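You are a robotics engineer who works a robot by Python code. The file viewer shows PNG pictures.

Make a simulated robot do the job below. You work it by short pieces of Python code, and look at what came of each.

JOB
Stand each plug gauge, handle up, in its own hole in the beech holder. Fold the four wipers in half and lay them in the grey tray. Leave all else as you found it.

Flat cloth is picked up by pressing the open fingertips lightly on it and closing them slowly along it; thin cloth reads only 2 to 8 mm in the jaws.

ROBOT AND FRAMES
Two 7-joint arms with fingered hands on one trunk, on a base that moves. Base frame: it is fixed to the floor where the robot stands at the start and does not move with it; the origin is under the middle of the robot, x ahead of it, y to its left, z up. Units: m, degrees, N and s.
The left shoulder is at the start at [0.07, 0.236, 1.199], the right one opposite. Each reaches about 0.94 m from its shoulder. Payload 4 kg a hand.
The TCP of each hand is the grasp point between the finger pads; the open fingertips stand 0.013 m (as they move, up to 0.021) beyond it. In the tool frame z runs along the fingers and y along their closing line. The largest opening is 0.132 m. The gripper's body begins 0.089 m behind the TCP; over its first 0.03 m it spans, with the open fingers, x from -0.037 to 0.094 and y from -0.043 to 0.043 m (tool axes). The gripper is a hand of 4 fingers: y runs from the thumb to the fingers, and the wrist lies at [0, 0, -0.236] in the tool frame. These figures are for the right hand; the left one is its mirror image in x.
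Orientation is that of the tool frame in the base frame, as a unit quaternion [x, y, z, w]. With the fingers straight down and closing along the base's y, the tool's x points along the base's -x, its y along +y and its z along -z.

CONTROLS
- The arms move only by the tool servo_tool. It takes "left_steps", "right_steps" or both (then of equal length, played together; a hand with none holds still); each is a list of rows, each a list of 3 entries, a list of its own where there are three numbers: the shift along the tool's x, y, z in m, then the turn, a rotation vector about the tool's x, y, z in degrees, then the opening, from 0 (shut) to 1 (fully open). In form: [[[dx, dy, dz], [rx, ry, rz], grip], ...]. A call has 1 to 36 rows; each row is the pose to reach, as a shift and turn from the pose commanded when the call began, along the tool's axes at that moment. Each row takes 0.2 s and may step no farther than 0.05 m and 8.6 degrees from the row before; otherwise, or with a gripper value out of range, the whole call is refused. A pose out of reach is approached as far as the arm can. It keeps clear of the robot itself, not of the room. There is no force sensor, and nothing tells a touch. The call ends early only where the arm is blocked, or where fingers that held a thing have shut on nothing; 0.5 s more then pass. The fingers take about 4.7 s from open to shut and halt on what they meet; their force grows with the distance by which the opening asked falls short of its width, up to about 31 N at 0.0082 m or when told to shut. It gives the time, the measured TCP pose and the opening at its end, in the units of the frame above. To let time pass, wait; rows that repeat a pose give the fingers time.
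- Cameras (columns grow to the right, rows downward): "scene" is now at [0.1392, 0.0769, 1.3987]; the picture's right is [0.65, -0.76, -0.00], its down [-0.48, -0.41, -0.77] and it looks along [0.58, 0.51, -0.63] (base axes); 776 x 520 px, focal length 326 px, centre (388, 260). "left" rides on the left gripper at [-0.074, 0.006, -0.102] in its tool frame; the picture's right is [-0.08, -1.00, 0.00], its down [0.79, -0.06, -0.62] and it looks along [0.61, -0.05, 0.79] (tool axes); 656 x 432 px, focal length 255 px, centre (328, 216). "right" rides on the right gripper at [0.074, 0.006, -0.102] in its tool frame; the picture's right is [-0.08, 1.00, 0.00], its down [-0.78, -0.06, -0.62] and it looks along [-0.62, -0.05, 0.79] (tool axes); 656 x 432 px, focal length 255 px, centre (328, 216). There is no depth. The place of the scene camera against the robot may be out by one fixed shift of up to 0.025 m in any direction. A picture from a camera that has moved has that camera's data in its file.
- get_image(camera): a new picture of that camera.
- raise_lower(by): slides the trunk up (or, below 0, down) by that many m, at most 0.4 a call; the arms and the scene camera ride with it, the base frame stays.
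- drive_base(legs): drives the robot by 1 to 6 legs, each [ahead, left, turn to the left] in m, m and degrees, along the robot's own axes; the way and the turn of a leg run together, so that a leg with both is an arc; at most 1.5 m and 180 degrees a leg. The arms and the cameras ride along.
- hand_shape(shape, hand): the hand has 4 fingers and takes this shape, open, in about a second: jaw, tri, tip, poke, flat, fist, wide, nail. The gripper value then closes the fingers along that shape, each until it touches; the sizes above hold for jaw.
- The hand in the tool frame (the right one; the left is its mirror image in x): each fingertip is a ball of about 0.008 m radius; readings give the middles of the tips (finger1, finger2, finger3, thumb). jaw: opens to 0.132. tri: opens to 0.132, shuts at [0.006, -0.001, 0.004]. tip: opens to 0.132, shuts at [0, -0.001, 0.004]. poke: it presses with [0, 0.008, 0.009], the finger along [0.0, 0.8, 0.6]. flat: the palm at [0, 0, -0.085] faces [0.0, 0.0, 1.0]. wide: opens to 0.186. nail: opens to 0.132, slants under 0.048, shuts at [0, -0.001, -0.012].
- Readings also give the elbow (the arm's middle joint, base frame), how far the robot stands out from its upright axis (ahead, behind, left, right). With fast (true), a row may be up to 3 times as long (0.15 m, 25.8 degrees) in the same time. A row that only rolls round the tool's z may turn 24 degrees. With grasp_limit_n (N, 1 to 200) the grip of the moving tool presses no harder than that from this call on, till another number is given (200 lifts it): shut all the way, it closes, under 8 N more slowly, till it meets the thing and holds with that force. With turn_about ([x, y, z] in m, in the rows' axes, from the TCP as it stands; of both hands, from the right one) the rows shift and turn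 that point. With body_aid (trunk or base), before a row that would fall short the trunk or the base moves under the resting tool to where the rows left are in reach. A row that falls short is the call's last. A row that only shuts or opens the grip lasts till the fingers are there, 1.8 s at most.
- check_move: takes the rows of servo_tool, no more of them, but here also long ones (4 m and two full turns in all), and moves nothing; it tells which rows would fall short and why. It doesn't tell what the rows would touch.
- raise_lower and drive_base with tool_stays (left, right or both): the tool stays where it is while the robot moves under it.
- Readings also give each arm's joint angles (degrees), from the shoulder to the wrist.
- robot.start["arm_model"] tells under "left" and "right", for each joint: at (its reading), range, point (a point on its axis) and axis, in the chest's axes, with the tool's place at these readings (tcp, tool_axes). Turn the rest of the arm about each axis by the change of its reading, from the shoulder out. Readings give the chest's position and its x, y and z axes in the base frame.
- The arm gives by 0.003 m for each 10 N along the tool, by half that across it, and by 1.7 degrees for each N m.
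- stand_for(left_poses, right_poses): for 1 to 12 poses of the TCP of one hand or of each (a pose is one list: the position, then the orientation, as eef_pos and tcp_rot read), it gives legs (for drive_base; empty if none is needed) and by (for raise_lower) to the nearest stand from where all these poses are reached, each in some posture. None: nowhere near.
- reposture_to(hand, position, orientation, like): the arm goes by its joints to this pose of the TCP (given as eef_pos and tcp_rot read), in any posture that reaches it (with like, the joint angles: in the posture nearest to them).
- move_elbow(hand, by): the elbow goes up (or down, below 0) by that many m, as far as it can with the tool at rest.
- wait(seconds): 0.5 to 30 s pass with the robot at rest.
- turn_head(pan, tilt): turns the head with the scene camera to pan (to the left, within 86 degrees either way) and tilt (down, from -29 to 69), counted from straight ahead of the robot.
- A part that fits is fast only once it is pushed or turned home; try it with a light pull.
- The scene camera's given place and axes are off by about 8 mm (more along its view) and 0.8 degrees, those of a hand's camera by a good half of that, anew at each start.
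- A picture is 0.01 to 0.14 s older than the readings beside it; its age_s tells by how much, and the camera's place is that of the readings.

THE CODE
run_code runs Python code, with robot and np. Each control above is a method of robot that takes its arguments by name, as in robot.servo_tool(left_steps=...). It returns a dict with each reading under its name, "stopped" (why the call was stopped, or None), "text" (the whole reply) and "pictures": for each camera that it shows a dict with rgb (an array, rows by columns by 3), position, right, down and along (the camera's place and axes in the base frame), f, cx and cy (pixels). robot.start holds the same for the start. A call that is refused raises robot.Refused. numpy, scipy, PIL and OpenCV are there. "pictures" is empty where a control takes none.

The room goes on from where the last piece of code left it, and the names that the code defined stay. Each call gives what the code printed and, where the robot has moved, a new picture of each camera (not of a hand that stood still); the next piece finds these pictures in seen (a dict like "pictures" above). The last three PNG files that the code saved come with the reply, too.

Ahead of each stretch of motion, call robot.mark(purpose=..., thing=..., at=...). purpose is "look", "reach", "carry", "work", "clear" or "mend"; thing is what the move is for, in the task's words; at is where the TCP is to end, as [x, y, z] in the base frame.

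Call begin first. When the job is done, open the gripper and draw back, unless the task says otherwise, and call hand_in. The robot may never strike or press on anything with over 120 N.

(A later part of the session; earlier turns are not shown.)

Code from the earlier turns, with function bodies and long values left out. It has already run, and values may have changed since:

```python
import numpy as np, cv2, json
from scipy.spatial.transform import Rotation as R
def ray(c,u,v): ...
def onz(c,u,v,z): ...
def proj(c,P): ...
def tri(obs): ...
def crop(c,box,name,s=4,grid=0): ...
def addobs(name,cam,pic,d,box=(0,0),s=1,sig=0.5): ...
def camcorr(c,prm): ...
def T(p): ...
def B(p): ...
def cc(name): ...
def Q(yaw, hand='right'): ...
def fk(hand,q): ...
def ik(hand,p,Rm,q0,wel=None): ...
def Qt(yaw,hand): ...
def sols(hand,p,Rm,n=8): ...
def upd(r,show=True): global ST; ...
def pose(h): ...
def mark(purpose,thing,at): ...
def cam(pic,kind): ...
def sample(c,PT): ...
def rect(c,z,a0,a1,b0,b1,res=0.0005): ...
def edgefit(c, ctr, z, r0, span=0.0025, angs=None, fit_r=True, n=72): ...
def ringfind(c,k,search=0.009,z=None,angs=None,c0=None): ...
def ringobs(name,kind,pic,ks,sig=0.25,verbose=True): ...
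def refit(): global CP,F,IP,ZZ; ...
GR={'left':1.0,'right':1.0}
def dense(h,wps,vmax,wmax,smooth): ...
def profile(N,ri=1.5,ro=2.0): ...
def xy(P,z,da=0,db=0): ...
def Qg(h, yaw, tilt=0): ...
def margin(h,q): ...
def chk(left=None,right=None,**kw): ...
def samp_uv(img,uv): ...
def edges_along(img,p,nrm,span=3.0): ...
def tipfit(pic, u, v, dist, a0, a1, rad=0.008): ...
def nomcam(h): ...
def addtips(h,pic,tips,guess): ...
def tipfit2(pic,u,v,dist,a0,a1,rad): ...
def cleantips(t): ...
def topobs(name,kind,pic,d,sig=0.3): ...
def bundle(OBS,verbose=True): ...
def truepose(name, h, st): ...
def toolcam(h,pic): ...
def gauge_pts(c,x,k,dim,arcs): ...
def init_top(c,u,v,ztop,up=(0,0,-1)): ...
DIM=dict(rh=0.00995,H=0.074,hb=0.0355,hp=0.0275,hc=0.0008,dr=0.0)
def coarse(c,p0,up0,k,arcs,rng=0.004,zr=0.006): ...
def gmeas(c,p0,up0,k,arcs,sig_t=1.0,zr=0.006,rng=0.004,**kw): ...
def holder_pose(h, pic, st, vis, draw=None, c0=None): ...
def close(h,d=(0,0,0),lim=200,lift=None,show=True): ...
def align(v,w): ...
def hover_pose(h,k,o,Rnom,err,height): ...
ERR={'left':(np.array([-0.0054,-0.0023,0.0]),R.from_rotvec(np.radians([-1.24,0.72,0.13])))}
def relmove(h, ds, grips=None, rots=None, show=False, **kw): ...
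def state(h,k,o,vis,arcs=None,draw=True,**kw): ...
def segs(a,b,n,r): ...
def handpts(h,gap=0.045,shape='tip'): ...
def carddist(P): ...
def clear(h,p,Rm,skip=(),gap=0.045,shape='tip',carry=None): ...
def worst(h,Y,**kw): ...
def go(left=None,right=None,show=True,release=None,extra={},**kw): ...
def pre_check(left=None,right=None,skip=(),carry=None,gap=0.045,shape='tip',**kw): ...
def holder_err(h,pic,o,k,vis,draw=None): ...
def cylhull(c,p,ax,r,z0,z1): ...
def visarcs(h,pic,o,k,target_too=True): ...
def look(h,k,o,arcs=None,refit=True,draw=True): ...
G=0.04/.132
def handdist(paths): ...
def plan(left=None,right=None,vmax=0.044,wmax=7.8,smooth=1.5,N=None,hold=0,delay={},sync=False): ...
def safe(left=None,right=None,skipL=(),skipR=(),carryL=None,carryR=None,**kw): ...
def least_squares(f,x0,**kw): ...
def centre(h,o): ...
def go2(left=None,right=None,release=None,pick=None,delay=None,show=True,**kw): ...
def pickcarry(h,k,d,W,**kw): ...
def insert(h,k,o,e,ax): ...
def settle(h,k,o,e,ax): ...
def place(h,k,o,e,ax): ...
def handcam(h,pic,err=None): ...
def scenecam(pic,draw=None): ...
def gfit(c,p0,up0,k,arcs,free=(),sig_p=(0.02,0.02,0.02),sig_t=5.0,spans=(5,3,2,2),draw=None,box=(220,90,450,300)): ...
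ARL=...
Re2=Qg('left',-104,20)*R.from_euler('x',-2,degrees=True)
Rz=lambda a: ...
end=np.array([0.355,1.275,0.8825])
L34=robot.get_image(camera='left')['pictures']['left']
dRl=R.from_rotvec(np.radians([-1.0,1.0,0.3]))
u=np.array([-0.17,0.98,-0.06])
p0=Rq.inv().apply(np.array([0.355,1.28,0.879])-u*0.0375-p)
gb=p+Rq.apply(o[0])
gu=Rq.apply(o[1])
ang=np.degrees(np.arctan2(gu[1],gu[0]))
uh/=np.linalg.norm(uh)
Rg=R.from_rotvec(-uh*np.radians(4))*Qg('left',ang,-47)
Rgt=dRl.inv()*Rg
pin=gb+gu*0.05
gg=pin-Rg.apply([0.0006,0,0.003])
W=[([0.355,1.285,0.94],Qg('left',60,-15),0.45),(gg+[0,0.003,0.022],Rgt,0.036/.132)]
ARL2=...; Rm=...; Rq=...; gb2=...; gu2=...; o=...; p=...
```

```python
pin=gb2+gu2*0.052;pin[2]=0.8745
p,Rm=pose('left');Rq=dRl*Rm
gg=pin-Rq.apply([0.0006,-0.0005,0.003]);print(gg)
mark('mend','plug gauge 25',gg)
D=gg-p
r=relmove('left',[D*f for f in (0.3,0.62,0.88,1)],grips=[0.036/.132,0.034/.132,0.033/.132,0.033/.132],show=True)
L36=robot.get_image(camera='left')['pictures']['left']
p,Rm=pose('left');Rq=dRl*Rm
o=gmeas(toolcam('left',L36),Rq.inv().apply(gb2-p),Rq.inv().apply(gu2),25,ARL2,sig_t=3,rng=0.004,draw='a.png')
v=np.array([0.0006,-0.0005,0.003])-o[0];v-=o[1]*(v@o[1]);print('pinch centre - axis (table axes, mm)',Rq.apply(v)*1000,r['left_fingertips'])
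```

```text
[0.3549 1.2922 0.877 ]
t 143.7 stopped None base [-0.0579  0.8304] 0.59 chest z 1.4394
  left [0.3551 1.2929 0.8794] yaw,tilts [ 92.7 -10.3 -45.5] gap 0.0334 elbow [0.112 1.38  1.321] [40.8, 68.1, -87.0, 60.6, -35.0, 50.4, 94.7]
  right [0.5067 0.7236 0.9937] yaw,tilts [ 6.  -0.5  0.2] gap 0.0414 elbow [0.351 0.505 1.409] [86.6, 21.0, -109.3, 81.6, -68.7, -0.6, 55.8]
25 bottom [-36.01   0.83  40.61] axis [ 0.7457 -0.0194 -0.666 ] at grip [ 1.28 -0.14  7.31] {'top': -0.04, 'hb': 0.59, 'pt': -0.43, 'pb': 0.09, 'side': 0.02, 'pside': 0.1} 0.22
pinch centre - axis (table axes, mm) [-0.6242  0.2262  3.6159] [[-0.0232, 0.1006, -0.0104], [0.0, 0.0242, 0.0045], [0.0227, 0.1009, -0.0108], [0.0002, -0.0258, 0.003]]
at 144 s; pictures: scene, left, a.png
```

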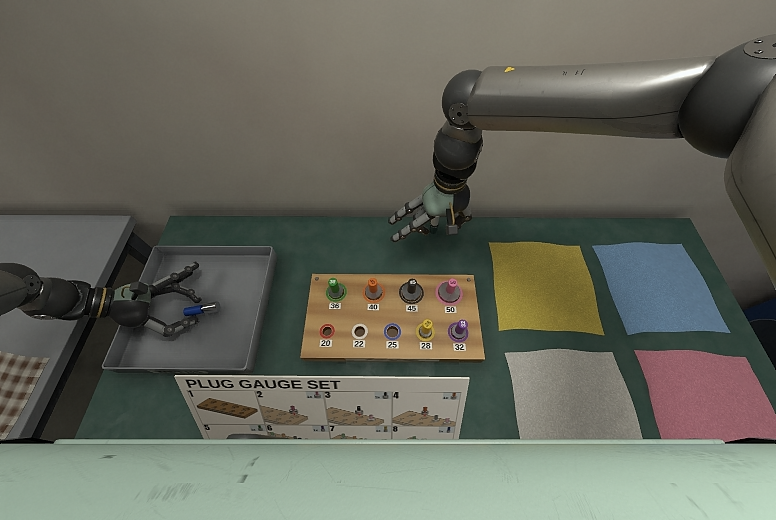

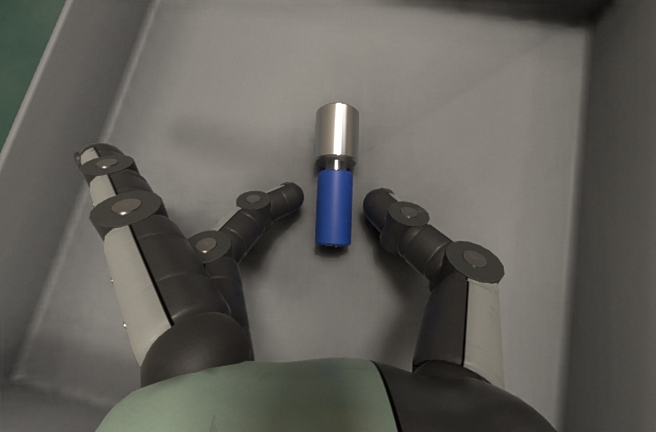

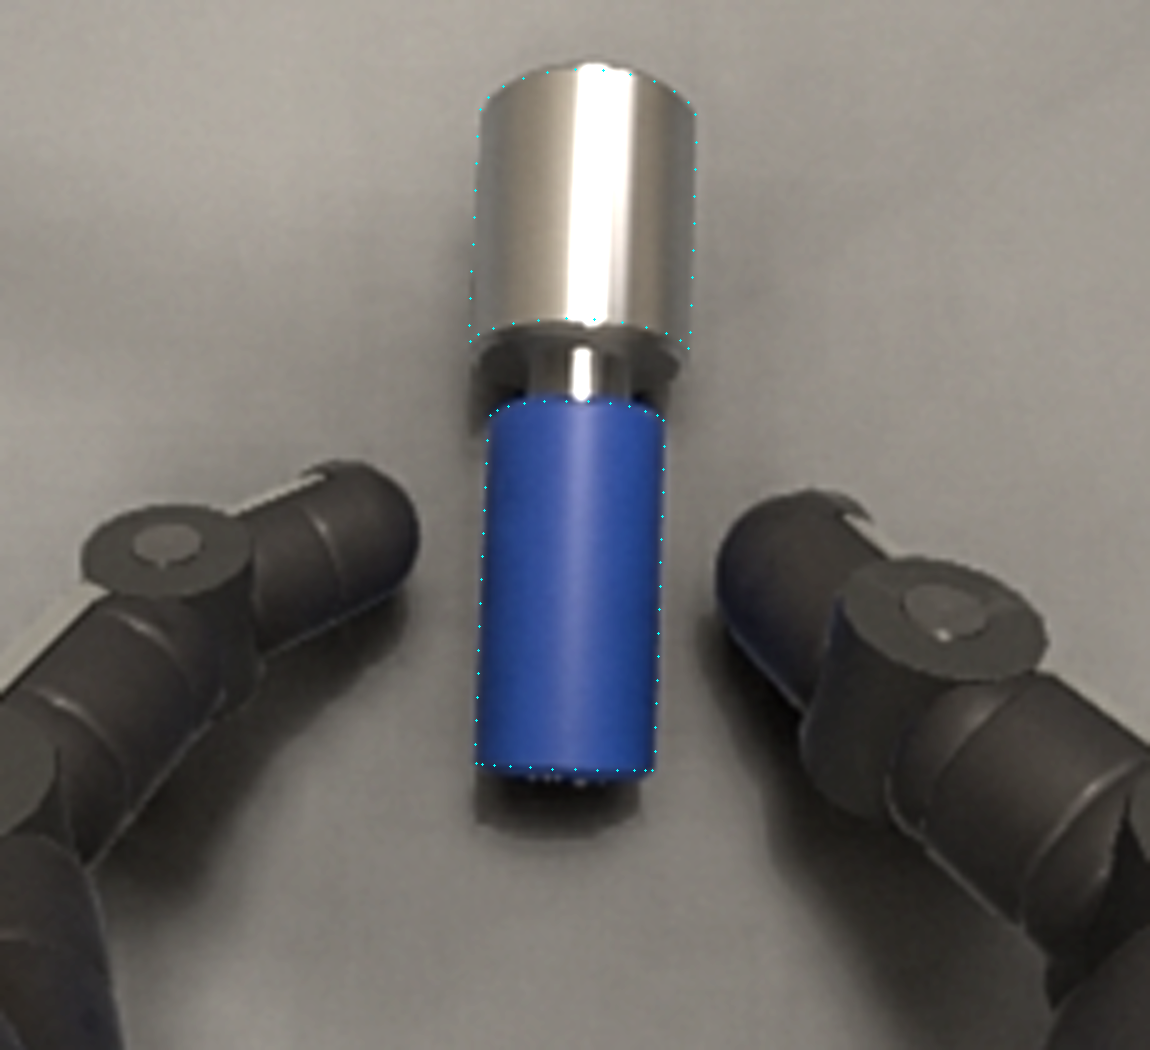

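```python
r=relmove('left',[[0.0003,0,-0.002],[0.0005,0,-0.0033]],grips=[0.031/.132,0.029/.132],show=True)
L36=robot.get_image(camera='left')['pictures']['left']
p,Rm=pose('left');Rq=dRl*Rm
o=gmeas(toolcam('left',L36),Rq.inv().apply(gb2-p),Rq.inv().apply(gu2),25,ARL2,sig_t=3,rng=0.004,draw='a.png')
v=np.array([0.0006,-0.0005,0.003])-o[0];v-=o[1]*(v@o[1]);print('pinch centre - axis (table axes, mm)',Rq.apply(v)*1000,r['left_fingertips'])
```

```text
t 144.6 stopped None base [-0.058   0.8304] 0.59 chest z 1.4394
  left [0.3545 1.2922 0.8785] yaw,tilts [ 92.9  -9.8 -45.8] gap 0.0278 elbow [0.115 1.379 1.318] [41.1, 67.5, -87.4, 59.5, -35.5, 51.1, 94.5]
  right [0.5063 0.7233 0.9938] yaw,tilts [ 6.  -0.5  0.2] gap 0.0414 elbow [0.351 0.505 1.409] [86.6, 20.8, -109.4, 81.4, -68.7, -0.5, 55.7]
25 bottom [-35.23   3.99  41.36] axis [ 0.739   0.0003 -0.6737] at grip [1.72 4.01 7.67] {'top': 0.21, 'hb': 0.5, 'pt': -0.69, 'pb': 0.0, 'side': 0.08, 'pside': 0.07} 0.81
pinch centre - axis (table axes, mm) [-4.7561 -0.4291  3.8989] [[-0.0229, 0.0983, -0.0081], [0.0005, 0.0168, 0.0036], [0.0231, 0.0985, -0.008], [-0.0005, -0.0223, 0.0019]]
at 145 s; pictures: scene, left, a.png
```

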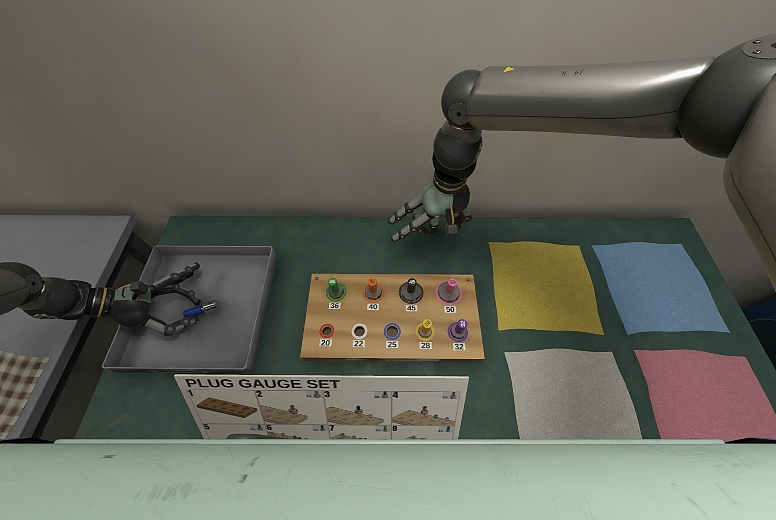

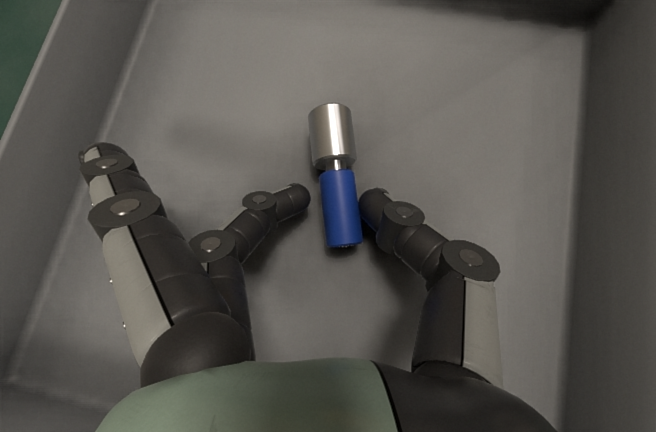

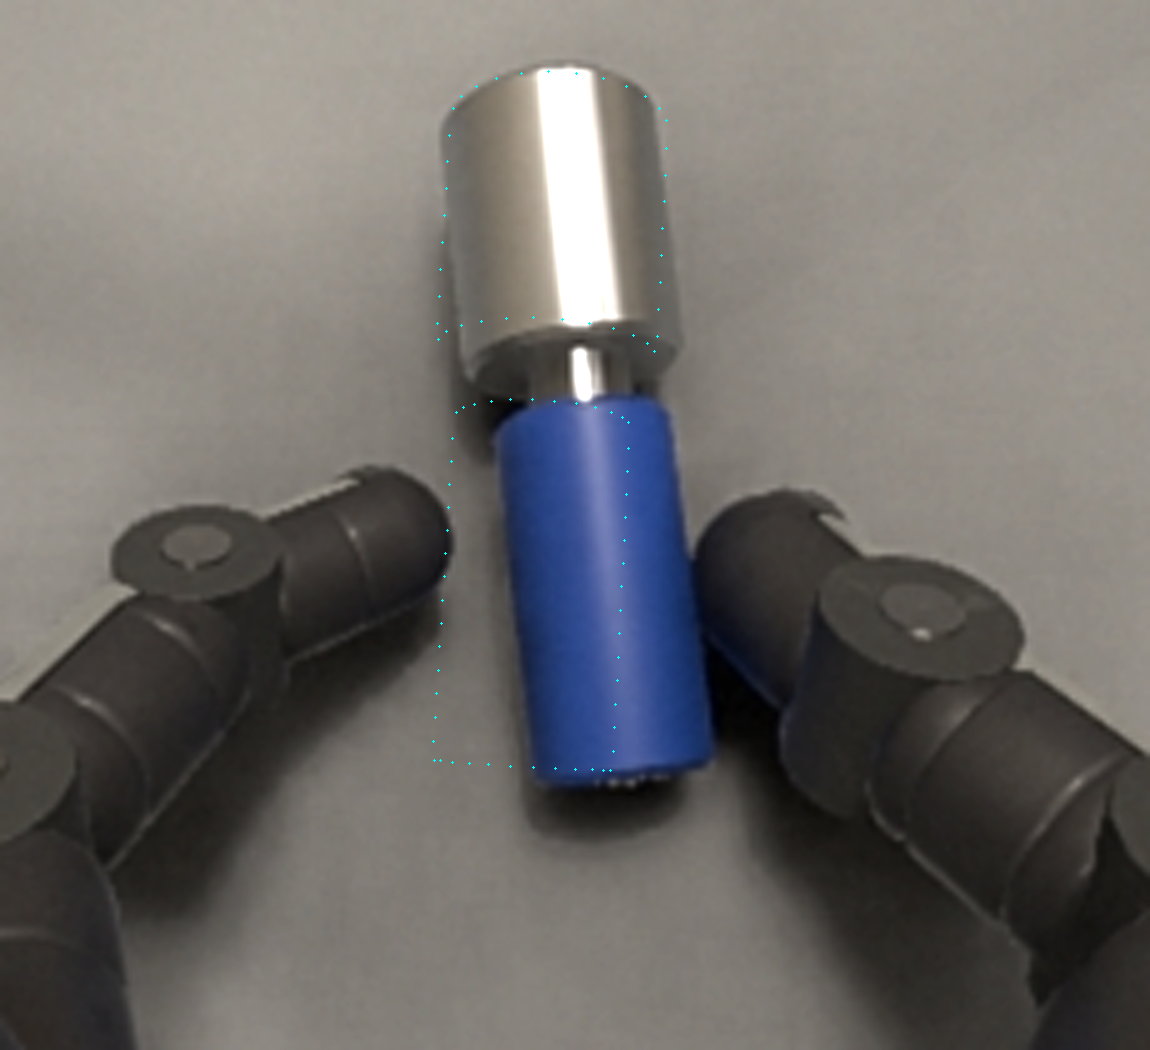

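```python
p,Rm=pose('left')
yv=Rm.apply([0,1,0]);yv[2]=0
D=np.array([0,0,0.0062])-yv*0.0022
mark('mend','plug gauge 25',p+[0,0,0.002])
r=relmove('left',[D*[0.3,0.3,0.9],D*[0.8,0.8,1],D],rots=[Rz(2),Rz(6),Rz(7.5)],show=True)
L36=robot.get_image(camera='left')['pictures']['left']
p,Rm=pose('left');Rq=dRl*Rm
o=gmeas(toolcam('left',L36),np.array([-0.036,0.001,0.0406]),np.array([0.7457,-0.0194,-0.666]),25,ARL2,sig_t=6,rng=0.004,draw='a.png')
v=np.array([0.0006,-0.0005,0.003])-o[0];v-=o[1]*(v@o[1]);print('pinch centre - axis (table axes, mm)',Rq.apply(v)*1000,r['left_fingertips'])
```

```text
t 145.8 stopped None base [-0.0579  0.8304] 0.59 chest z 1.4392
  left [0.3544 1.2919 0.8803] yaw,tilts [ 98.1 -15.4 -44.6] gap 0.0269 elbow [0.083 1.391 1.327] [31.1, 72.2, -78.1, 68.0, -26.4, 45.3, 104.9]
  right [0.5072 0.7238 0.9937] yaw,tilts [ 6.  -0.3  0.2] gap 0.0414 elbow [0.35  0.504 1.41 ] [86.7, 21.0, -109.3, 81.7, -68.7, -0.6, 55.8]
25 bottom [-34.76  -1.24  39.8 ] axis [ 0.7399 -0.0421 -0.6713] at grip [ 2.24 -3.34  6.23] {'top': -0.55, 'hb': 1.07, 'pt': -0.24, 'pb': 0.02, 'side': -0.0, 'pside': 0.07} 0.28
pinch centre - axis (table axes, mm) [2.3978 1.1674 3.6599] [[-0.0231, 0.1025, -0.0121], [-0.0002, 0.0226, 0.0058], [0.0224, 0.102, -0.011], [-0.0004, -0.0255, 0.005]]
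at 146 s; pictures: scene, left, a.png
```

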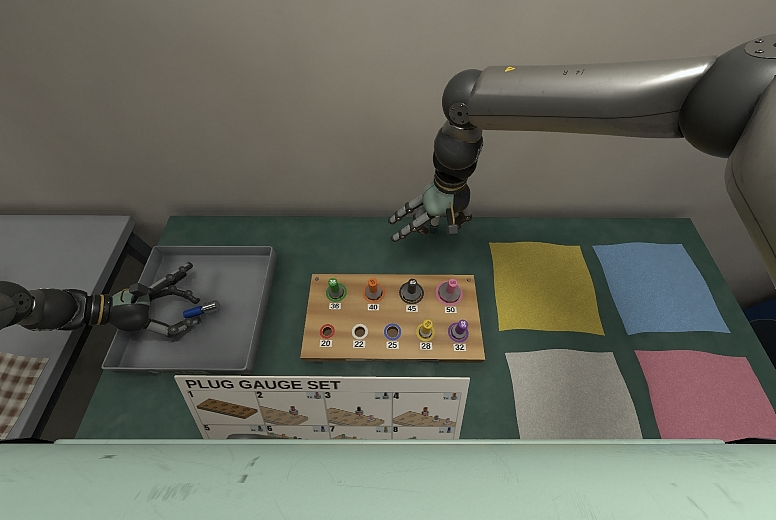

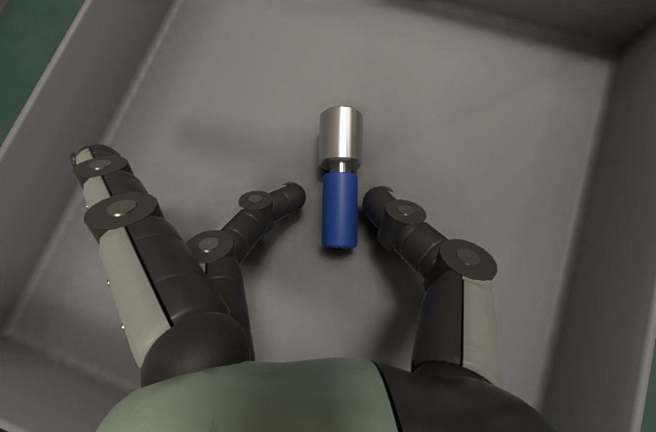

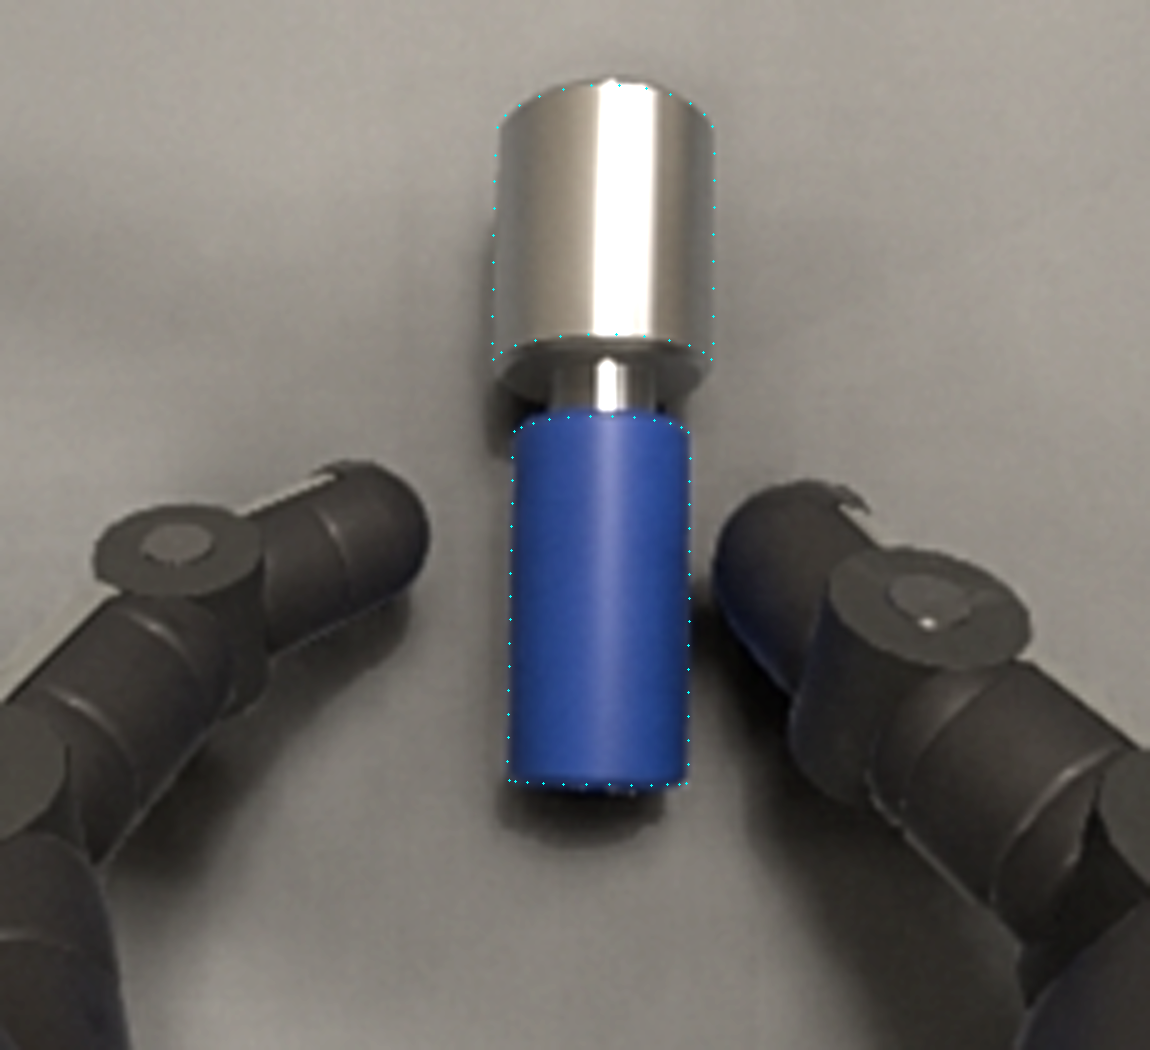

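```python
z=[0,0,0];p,Rm=pose('left');d=[0,-0.001,0]
rows=[[d,z,GR['left']],[d,z,0.0],[d,z,0.0],[d,z,0.0]]
r=robot.servo_tool(left_steps=rows,grasp_limit_n=7);GR['left']=0.0;upd(r);print(r['left_fingertips'])
if 0.012<r['left_finger_gap']<0.022:
    r=relmove('left',[[0,0,0.002],[0,0,0.006],[0,0,0.011]],show=True);print(r['left_fingertips'])
L37=robot.get_image(camera='left')['pictures']['left']
o=gmeas(toolcam('left',L37),np.array([-0.035,0.0,0.04]),o[1],25,ARL2,sig_t=8,rng=0.004,draw='a.png')
v=np.array([0.0006,-0.0005,0.003])-o[0];v-=o[1]*(v@o[1]);print('pinch centre - axis (table axes, mm)',Rq.apply(v)*1000)
```

```text
t 147.7 stopped None base [-0.0579  0.8304] 0.59 chest z 1.4392
  left [0.3523 1.2919 0.8789] yaw,tilts [ 98.1 -15.4 -44.1] gap 0.015 elbow [0.081 1.392 1.328] [30.8, 72.5, -78.0, 68.6, -26.2, 44.7, 104.9]
  right [0.507  0.7239 0.9935] yaw,tilts [ 6.  -0.3  0.2] gap 0.0414 elbow [0.35  0.504 1.41 ] [86.6, 21.0, -109.3, 81.7, -68.7, -0.6, 55.8]
[[-0.023, 0.0907, -0.0025], [0.0001, 0.0145, 0.0052], [0.0222, 0.0912, -0.0035], [0.0004, -0.0181, 0.0036]]
t 148.8 stopped None base [-0.0579  0.8304] 0.59 chest z 1.4392
  left [0.352  1.2918 0.8897] yaw,tilts [ 98.2 -15.5 -43.9] gap 0.0147 elbow [0.077 1.395 1.336] [30.8, 74.2, -77.3, 71.0, -26.5, 44.0, 105.5]
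  right [0.507  0.7239 0.9935] yaw,tilts [ 6.  -0.3  0.2] gap 0.0414 elbow [0.35  0.504 1.41 ] [86.7, 21.1, -109.3, 81.8, -68.7, -0.6, 55.8]
[[-0.0226, 0.0905, -0.0028], [0.0001, 0.0145, 0.0052], [0.0227, 0.0898, -0.0034], [0.0004, -0.0181, 0.0036]]
25 bottom [-28.88  -0.14  44.27] axis [ 0.7256 -0.0195 -0.6878] at grip [ 7.4  -1.12  9.88] {'top': 0.0, 'hb': 0.83, 'pt': -0.46, 'pb': -0.1, 'side': 0.26, 'pside': -0.09} 0.82
pinch centre - axis (table axes, mm) [-0.2155  0.5851  9.6698]
at 149 s; pictures: scene, left, a.png
```

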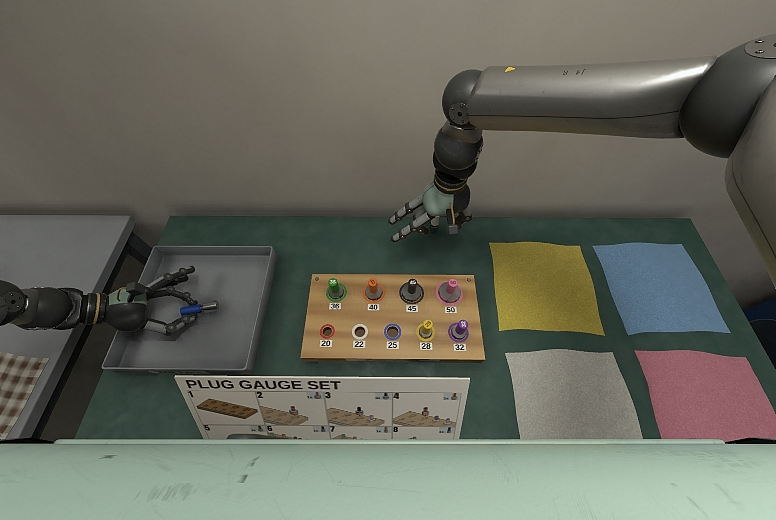

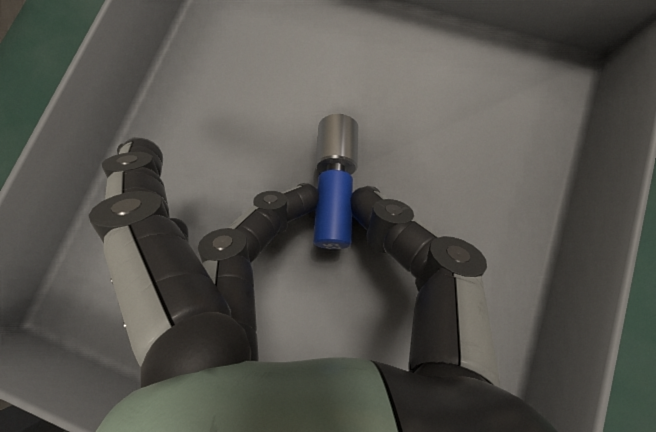

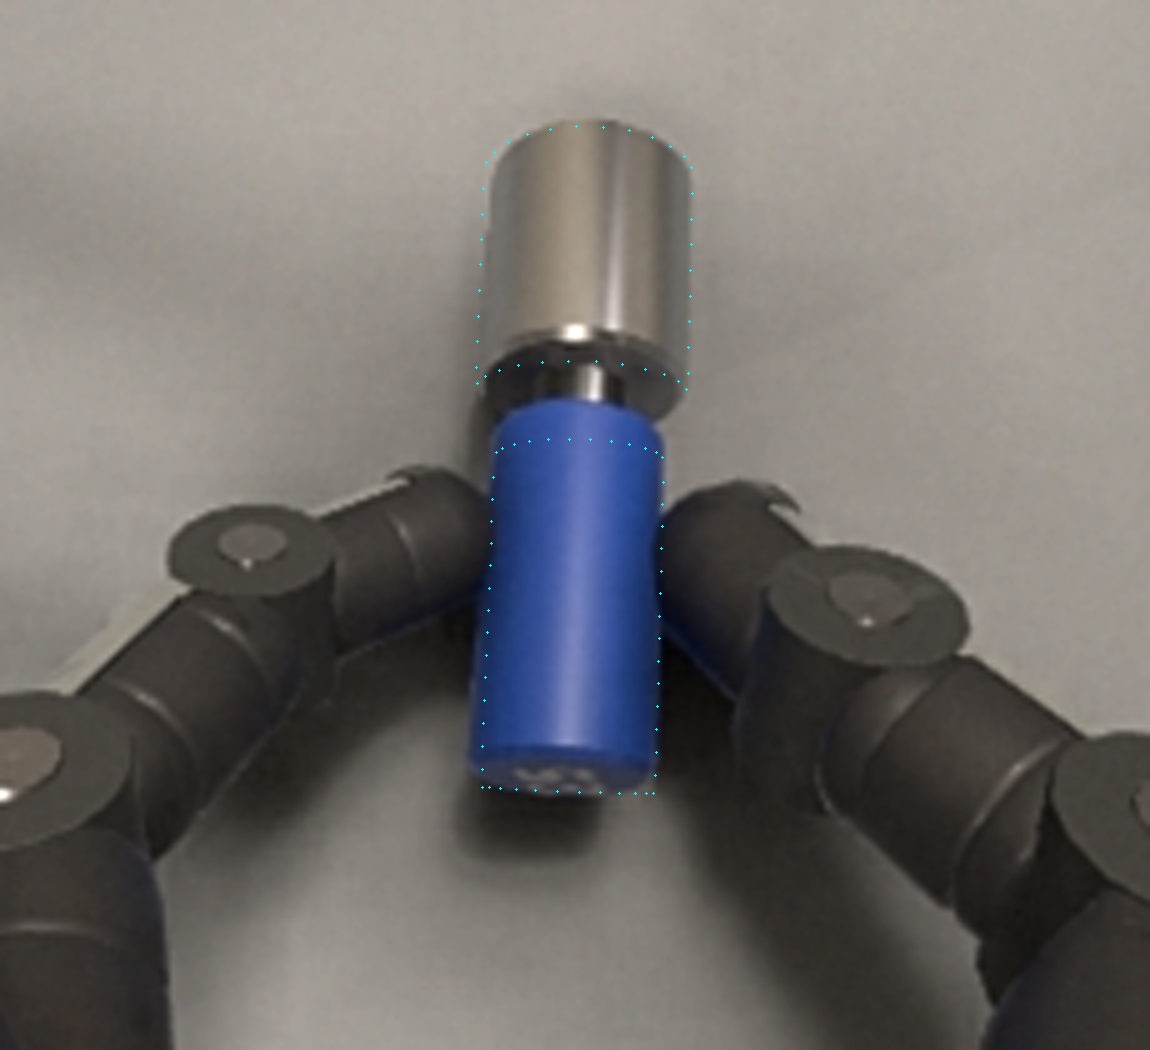

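```python
p,Rm=pose('left');ang=107.5;uh=np.array([np.cos(np.radians(ang)),np.sin(np.radians(ang)),0])
W=[(p-uh*0.012+[0,0,0.018],Qg('left',ang,-38),None,0.012),(p-uh*0.032+[0,0,0.034],Qg('left',ang,-25),None,0.012),(p-uh*0.045+[0,0,0.052],Qg('left',ang,-12),None,0.012)]
if safe(W):
    mark('mend','plug gauge 25',W[-1][0])
    r=go(W,wmax=6);print(r['left_fingertips'])
    L38=robot.get_image(camera='left')['pictures']['left']
    crop(L38,(220,70,450,300),'a.png',s=5,grid=20)
```

```text
rows 8 every row is in reach {'left': {}} hands 361.0
t 150.7 stopped stopped in row 7 (left hand): the held thing left the tool; the commanded pose is now the measured one base [-0.0579  0.8304] 0.59 chest z 1.4392
  left [0.3658 1.2519 0.9379] yaw,tilts [107.1  -4.7 -14.7] gap 0.0 elbow [0.093 1.4   1.369] [46.0, 76.4, -73.9, 98.2, -55.5, -0.3, 123.4]
  right [0.5069 0.7242 0.9934] yaw,tilts [ 6.  -0.3  0.1] gap 0.0414 elbow [0.35  0.504 1.41 ] [86.7, 21.0, -109.3, 81.8, -68.7, -0.6, 55.9]
[[-0.0234, 0.1009, -0.0116], [-0.0003, 0.0066, 0.0053], [0.023, 0.1021, -0.0128], [0.0005, -0.0094, 0.0044]]
at 151 s; pictures: scene, left, a.png
```

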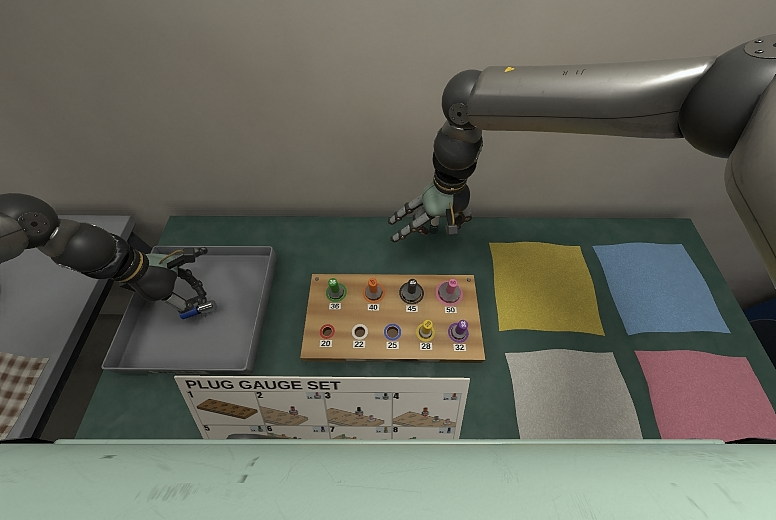

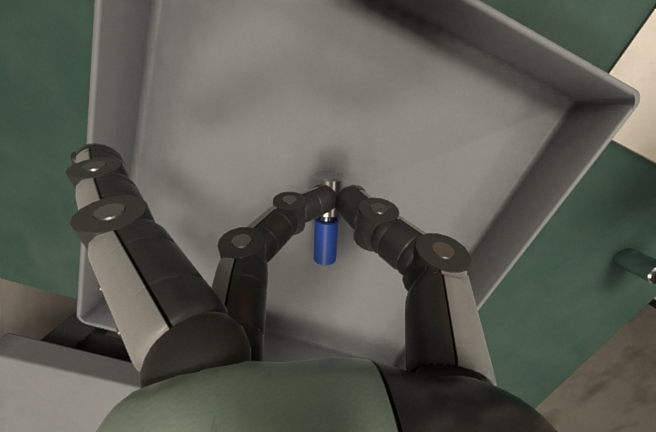

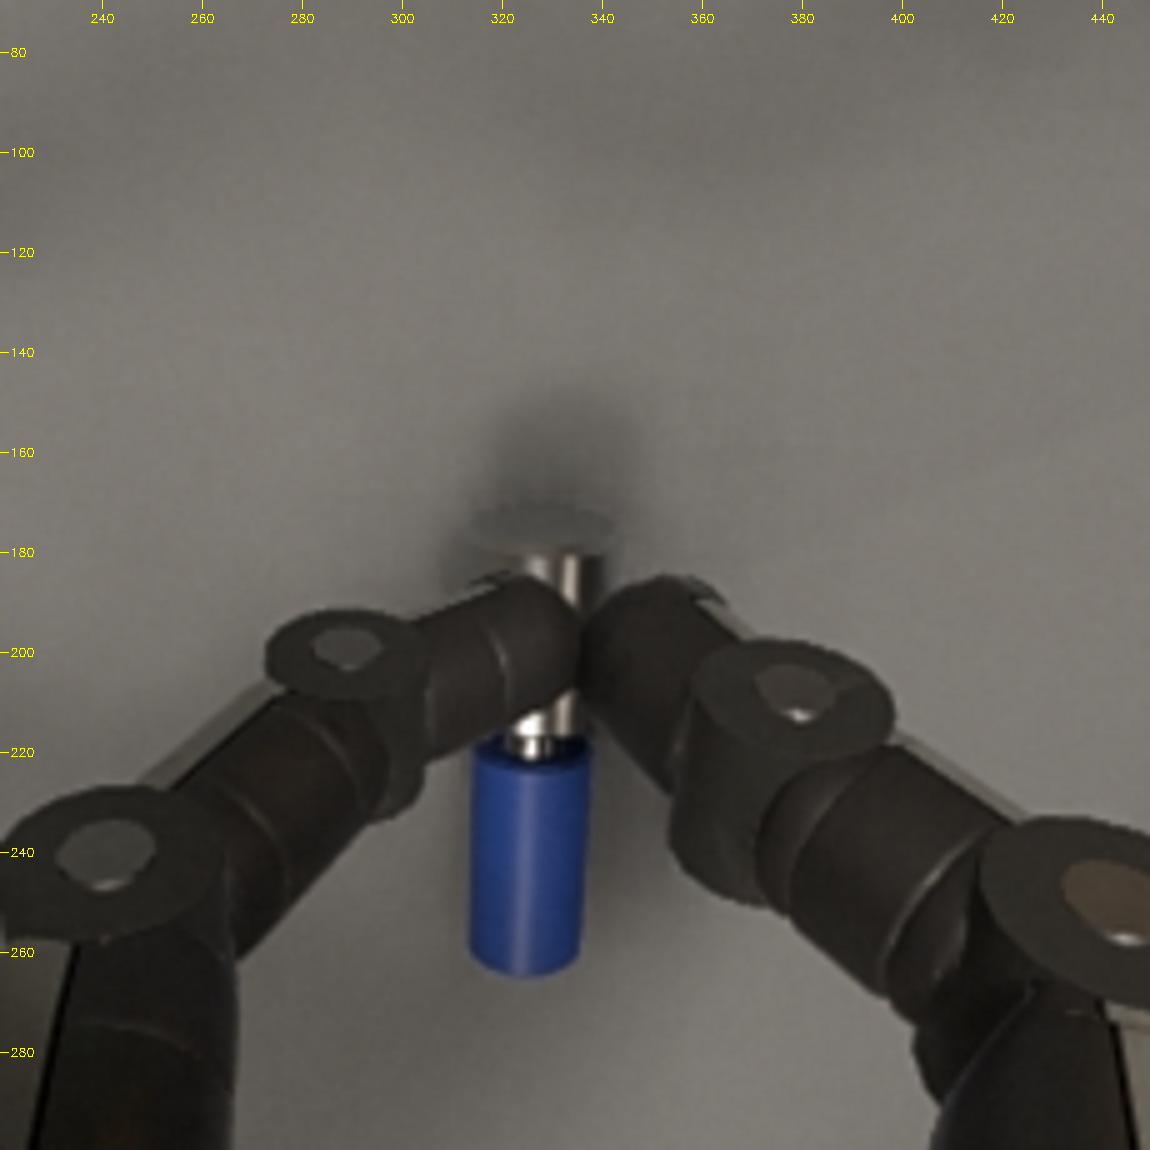

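```python
GR['left']=0.0
p,Rm=pose('left');Rq=dRl*Rm
cl=handcam('left',L38,(np.zeros(3),dRl))
a=T(onz(cl,220+525/5,70+945/5,0.8745));b=T(onz(cl,220+543/5,70+527/5,0.878));print(a,b,np.linalg.norm(a-b))
u=(a-b)/np.linalg.norm(a-b)
o=gmeas(toolcam('left',L38),Rq.inv().apply(b-p),Rq.inv().apply(u),25,[('top',-75,75,12),('hb',-60,60,8),('pb',-50,50,8),('side',0.04,0.072,14)],sig_t=3,rng=0.003,draw='a.png')
gb=p+Rq.apply(o[0]);gu=Rq.apply(o[1]);ang=np.degrees(np.arctan2(gu[1],gu[0]));print(gb,gb+gu*0.0325,gu,ang)
stand=T(ST['chest position'])
for nm,pp,Rx in [('pick',gb+gu*0.0325,Qg('left',ang-180,33)),('stand',[0.37,1.25,0.90],Qg('left',115,-60)),('stand',[0.39,1.27,0.90],Qg('left',135,-60))]:
    q,e,el=ik('left',np.array(pp)-stand,Rx.as_matrix(),np.array([40,70,-80,70,-35,40,-60. if nm=='pick' else 110]));print(nm,q.round(0),e.round(1),(el+stand).round(2))
```

```text
[0.3418 1.3192 0.8745] [0.3673 1.2494 0.878 ] 0.07441478320643542
25 bottom [15.73  2.15 60.72] axis [ 0.9689 -0.0386 -0.2444] at grip [64.17  0.22 48.5 ] {'top': 0.11, 'hb': -0.54, 'pb': 0.19, 'side': -0.04} 0.2
[0.367  1.2506 0.8752] [0.3558 1.281  0.8741] [-0.3465  0.9375 -0.0327] 110.28514269650753
pick [ 27.  73. -66.  77. -39.  25. -70.] 0.0 [0.08 1.39 1.33]
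stand [  9.  64. -44.  63. -41.  51. 100.] 0.0 [0.06 1.37 1.28]
stand [-17.  54.  -2.  72. -43.  32. 106.] 0.0 [-0.01  1.35  1.23]
at 151 s; pictures: a.png
```

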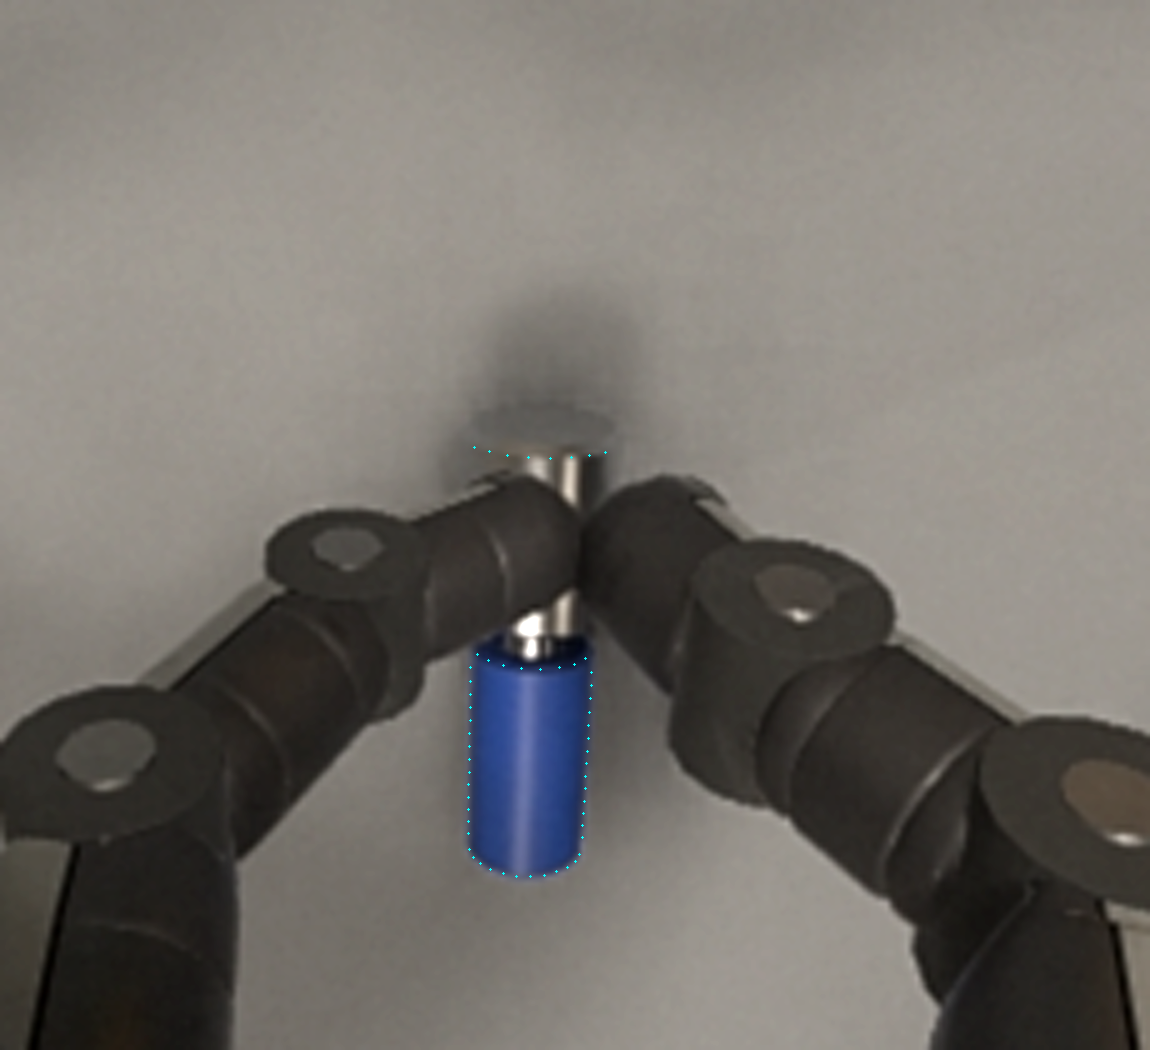

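```python
import inspect
from PIL import Image
for c in ['scene','left']:
    r=robot.get_image(camera=c)
    Image.fromarray(r['pictures'][c]['rgb']).save(f'now_{c}.png')
print(r['text'][:1500])
```

```text
taken
at 151 s; pictures: now_scene.png, now_left.png
```

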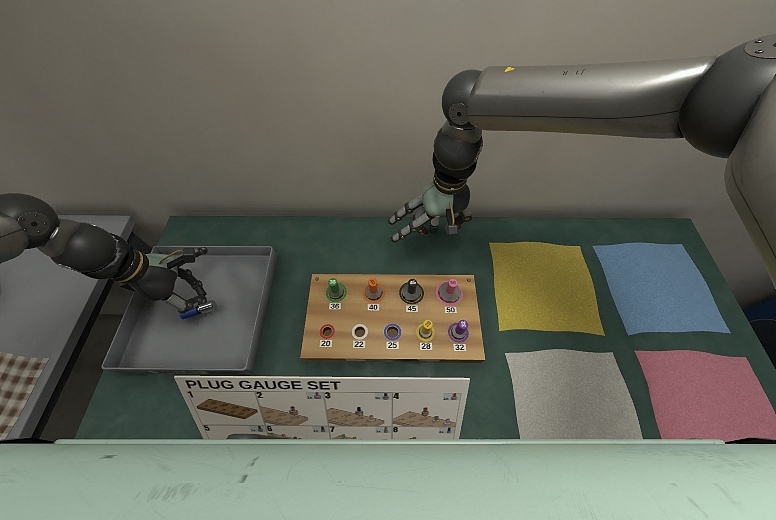

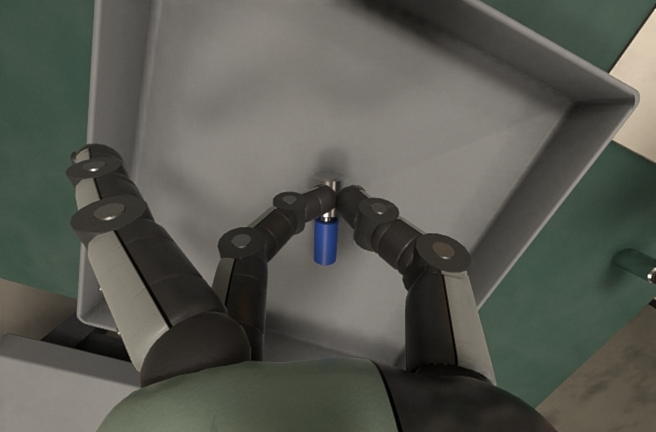

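```python
ERR['left']=(np.array([-0.0042,-0.002,0.0005]),R.from_rotvec(np.radians([-1.1,1.0,0.2])))
neck=gb+gu*0.033;print(neck)
Rg=Qg('left',ang-180,33)
pre=neck-Rg.apply([0,0,0.005+0.04])
p,Rm=pose('left')
W=[(p+[0,0.006,0.008],Qg('left',60,-4),G*0.5),(np.array([0.358,1.28,0.947]),Qg('left',0,12),G),(np.array([0.352,1.295,0.935]),Qg('left',-45,26),G),(pre,Rg,G)]
ok=safe(left=W)
st,paths=plan(left=W)
H=handpts('left')
def traycl(h,Y,H):
    m=[]
    for y in Y:
        P=y[:3]+R.from_quat(y[3:]).apply(H[:,:3])
        fl=(P[:,2]-H[:,3]-0.8645).min()
        # rim distance
        da=np.minimum(np.abs(P[:,0]-0.22),np.abs(P[:,0]-0.509));db=np.minimum(np.abs(P[:,1]-1.138),np.abs(P[:,1]-1.426))
        d=np.minimum(da,db)-0.005;dz=np.maximum(P[:,2]-0.906,0)
        m.append((fl,(np.hypot(np.maximum(d,0),dz)-H[:,3]).min()))
    return (np.array(m).min(0)*1000).round(0)
print(pre,traycl('left',paths['left'],H),traycl('left',[np.r_[neck-Rg.apply([0,0,0.005]),Rg.as_quat()]],H))
if ok:
    mark('mend','plug gauge 25',pre)
    go(left=W)
```

```text
[0.3556 1.2815 0.8741]
rows 26 every row is in reach {'left': {}} hands 341.0
[0.3471 1.3045 0.9118] [22. 10.] [-11.   8.]
t 156.4 stopped None base [-0.0579  0.8304] 0.59 chest z 1.4383
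  left [0.3469 1.304  0.9125] yaw,tilts [-72.9 -10.7 -31.6] gap 0.0387 elbow [0.073 1.406 1.379] [48.6, 80.4, -91.2, 83.2, -33.9, 28.8, -65.0]
  right [0.507  0.7239 0.9935] yaw,tilts [ 6.  -0.3  0.2] gap 0.0414 elbow [0.35  0.504 1.409] [86.7, 21.1, -109.3, 81.9, -68.8, -0.6, 55.9]
at 156 s; pictures: scene, left
```

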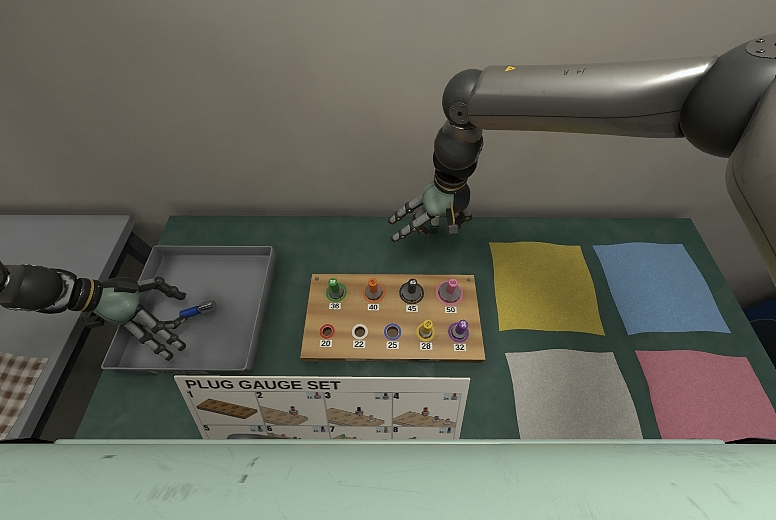

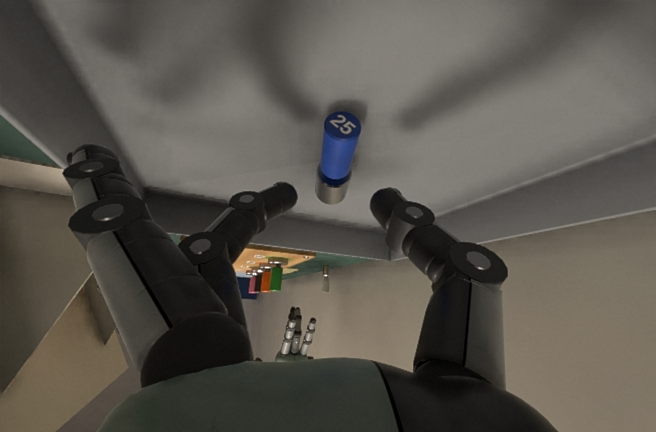

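```python
pic=robot.get_image(camera='left')['pictures']['left']
p,Rm=pose('left')
o0=(Rm.inv().apply(gb-p),Rm.inv().apply(gu));print(o0)
c=toolcam('left',pic)
print(DIM)
o=gmeas(c,o0[0],o0[1],25,[('top',0,350,36),('side',0.038,0.072,14),('pside',0.003,0.025,8),('hb',-75,75,12),('pb',-75,75,12)],sig_t=3,rng=0.006,zr=0.009,draw='a.png',box=(250,80,440,240))
print('T bottom',p+Rm.apply(o[0]),'axis',Rm.apply(o[1]),'neck',p+Rm.apply(o[0]+o[1]*0.032))
print(ST['left_fingertips'])
```

```text
(array([ 0.0273, -0.0007,  0.0625]), array([-0.8543,  0.0036, -0.5198]))
{'rh': 0.00995, 'H': 0.074, 'hb': 0.0355, 'hp': 0.0275, 'hc': 0.0008, 'dr': 0.0}
25 bottom [29.75 -1.07 62.68] axis [-0.8634 -0.0079 -0.5044] at grip [-13.42  -1.47  37.45] {'top': 0.06, 'side': 0.12, 'pside': -0.17, 'hb': 0.01, 'pb': 0.09} 0.16
T bottom [0.3682 1.2487 0.8763] axis [-0.3355  0.9407 -0.0505] neck [0.3574 1.2788 0.8747]
[[-0.0227, 0.1033, -0.0134], [-0.0011, 0.028, 0.0053], [0.0234, 0.103, -0.0131], [0.0002, -0.0281, 0.0041]]
at 156 s; pictures: a.png
```

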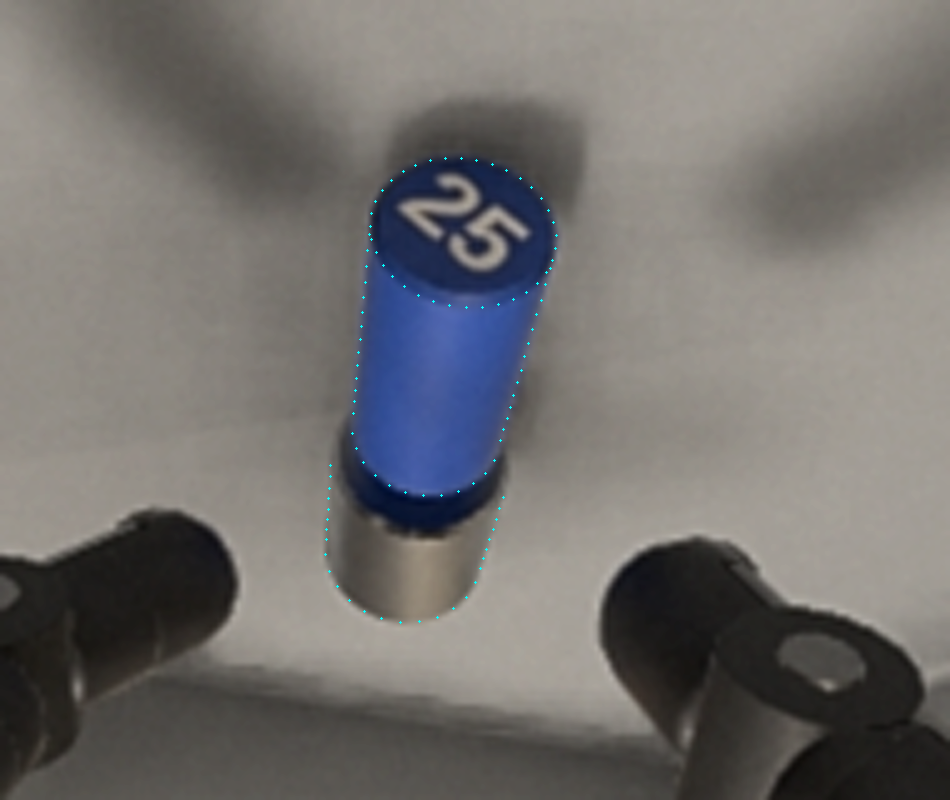

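```python
PC=np.array([0.0006,-0.0003,0.0047])
d=o[0]+o[1]*0.034-PC;print(d)
mark('reach','plug gauge 25',p+Rm.apply(d))
rows=[[(d*f).tolist(),[0,0,0],g] for f,g in zip((0.2,0.5,0.78,0.94,1.0),(G,0.038/.132,0.036/.132,0.034/.132,0.034/.132))]
r=robot.servo_tool(left_steps=rows);GR['left']=rows[-1][2];upd(r)
print(r['left_fingertips'])
pic=robot.get_image(camera='left')['pictures']['left'];c=toolcam('left',pic)
AN=[('top',0,350,36),('side',0.042,0.072,14),('hb',-45,45,8)]
o2=gmeas(c,o[0]-d,o[1],25,AN,sig_t=1.5,draw='a.png',box=(230,80,440,260))
print('neck-PC',(o2[0]+o2[1]*0.034-PC)*1000)
```

```text
[-0.0002 -0.001   0.0408]
t 157.9 stopped None base [-0.0579  0.8304] 0.59 chest z 1.4383
  left [0.3558 1.284  0.8784] yaw,tilts [-72.9 -10.9 -31.4] gap 0.035 elbow [0.091 1.397 1.356] [45.8, 75.4, -91.5, 80.0, -30.3, 27.1, -63.9]
  right [0.507  0.7238 0.9935] yaw,tilts [ 6.  -0.3  0.2] gap 0.0414 elbow [0.35  0.504 1.409] [86.7, 21.1, -109.3, 81.8, -68.8, -0.6, 55.8]
[[-0.0235, 0.1023, -0.0128], [-0.0004, 0.0248, 0.0054], [0.0234, 0.103, -0.0131], [-0.0007, -0.0271, 0.0037]]
25 bottom [30.29  0.13 21.54] axis [-0.861  -0.0056 -0.5086] at grip [-12.76  -0.15  -3.89] {'top': 0.0, 'side': 0.04, 'hb': -0.01} 0.1
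neck-PC [ 0.4166  0.2418 -0.451 ]
at 158 s; pictures: scene, left, a.png
```

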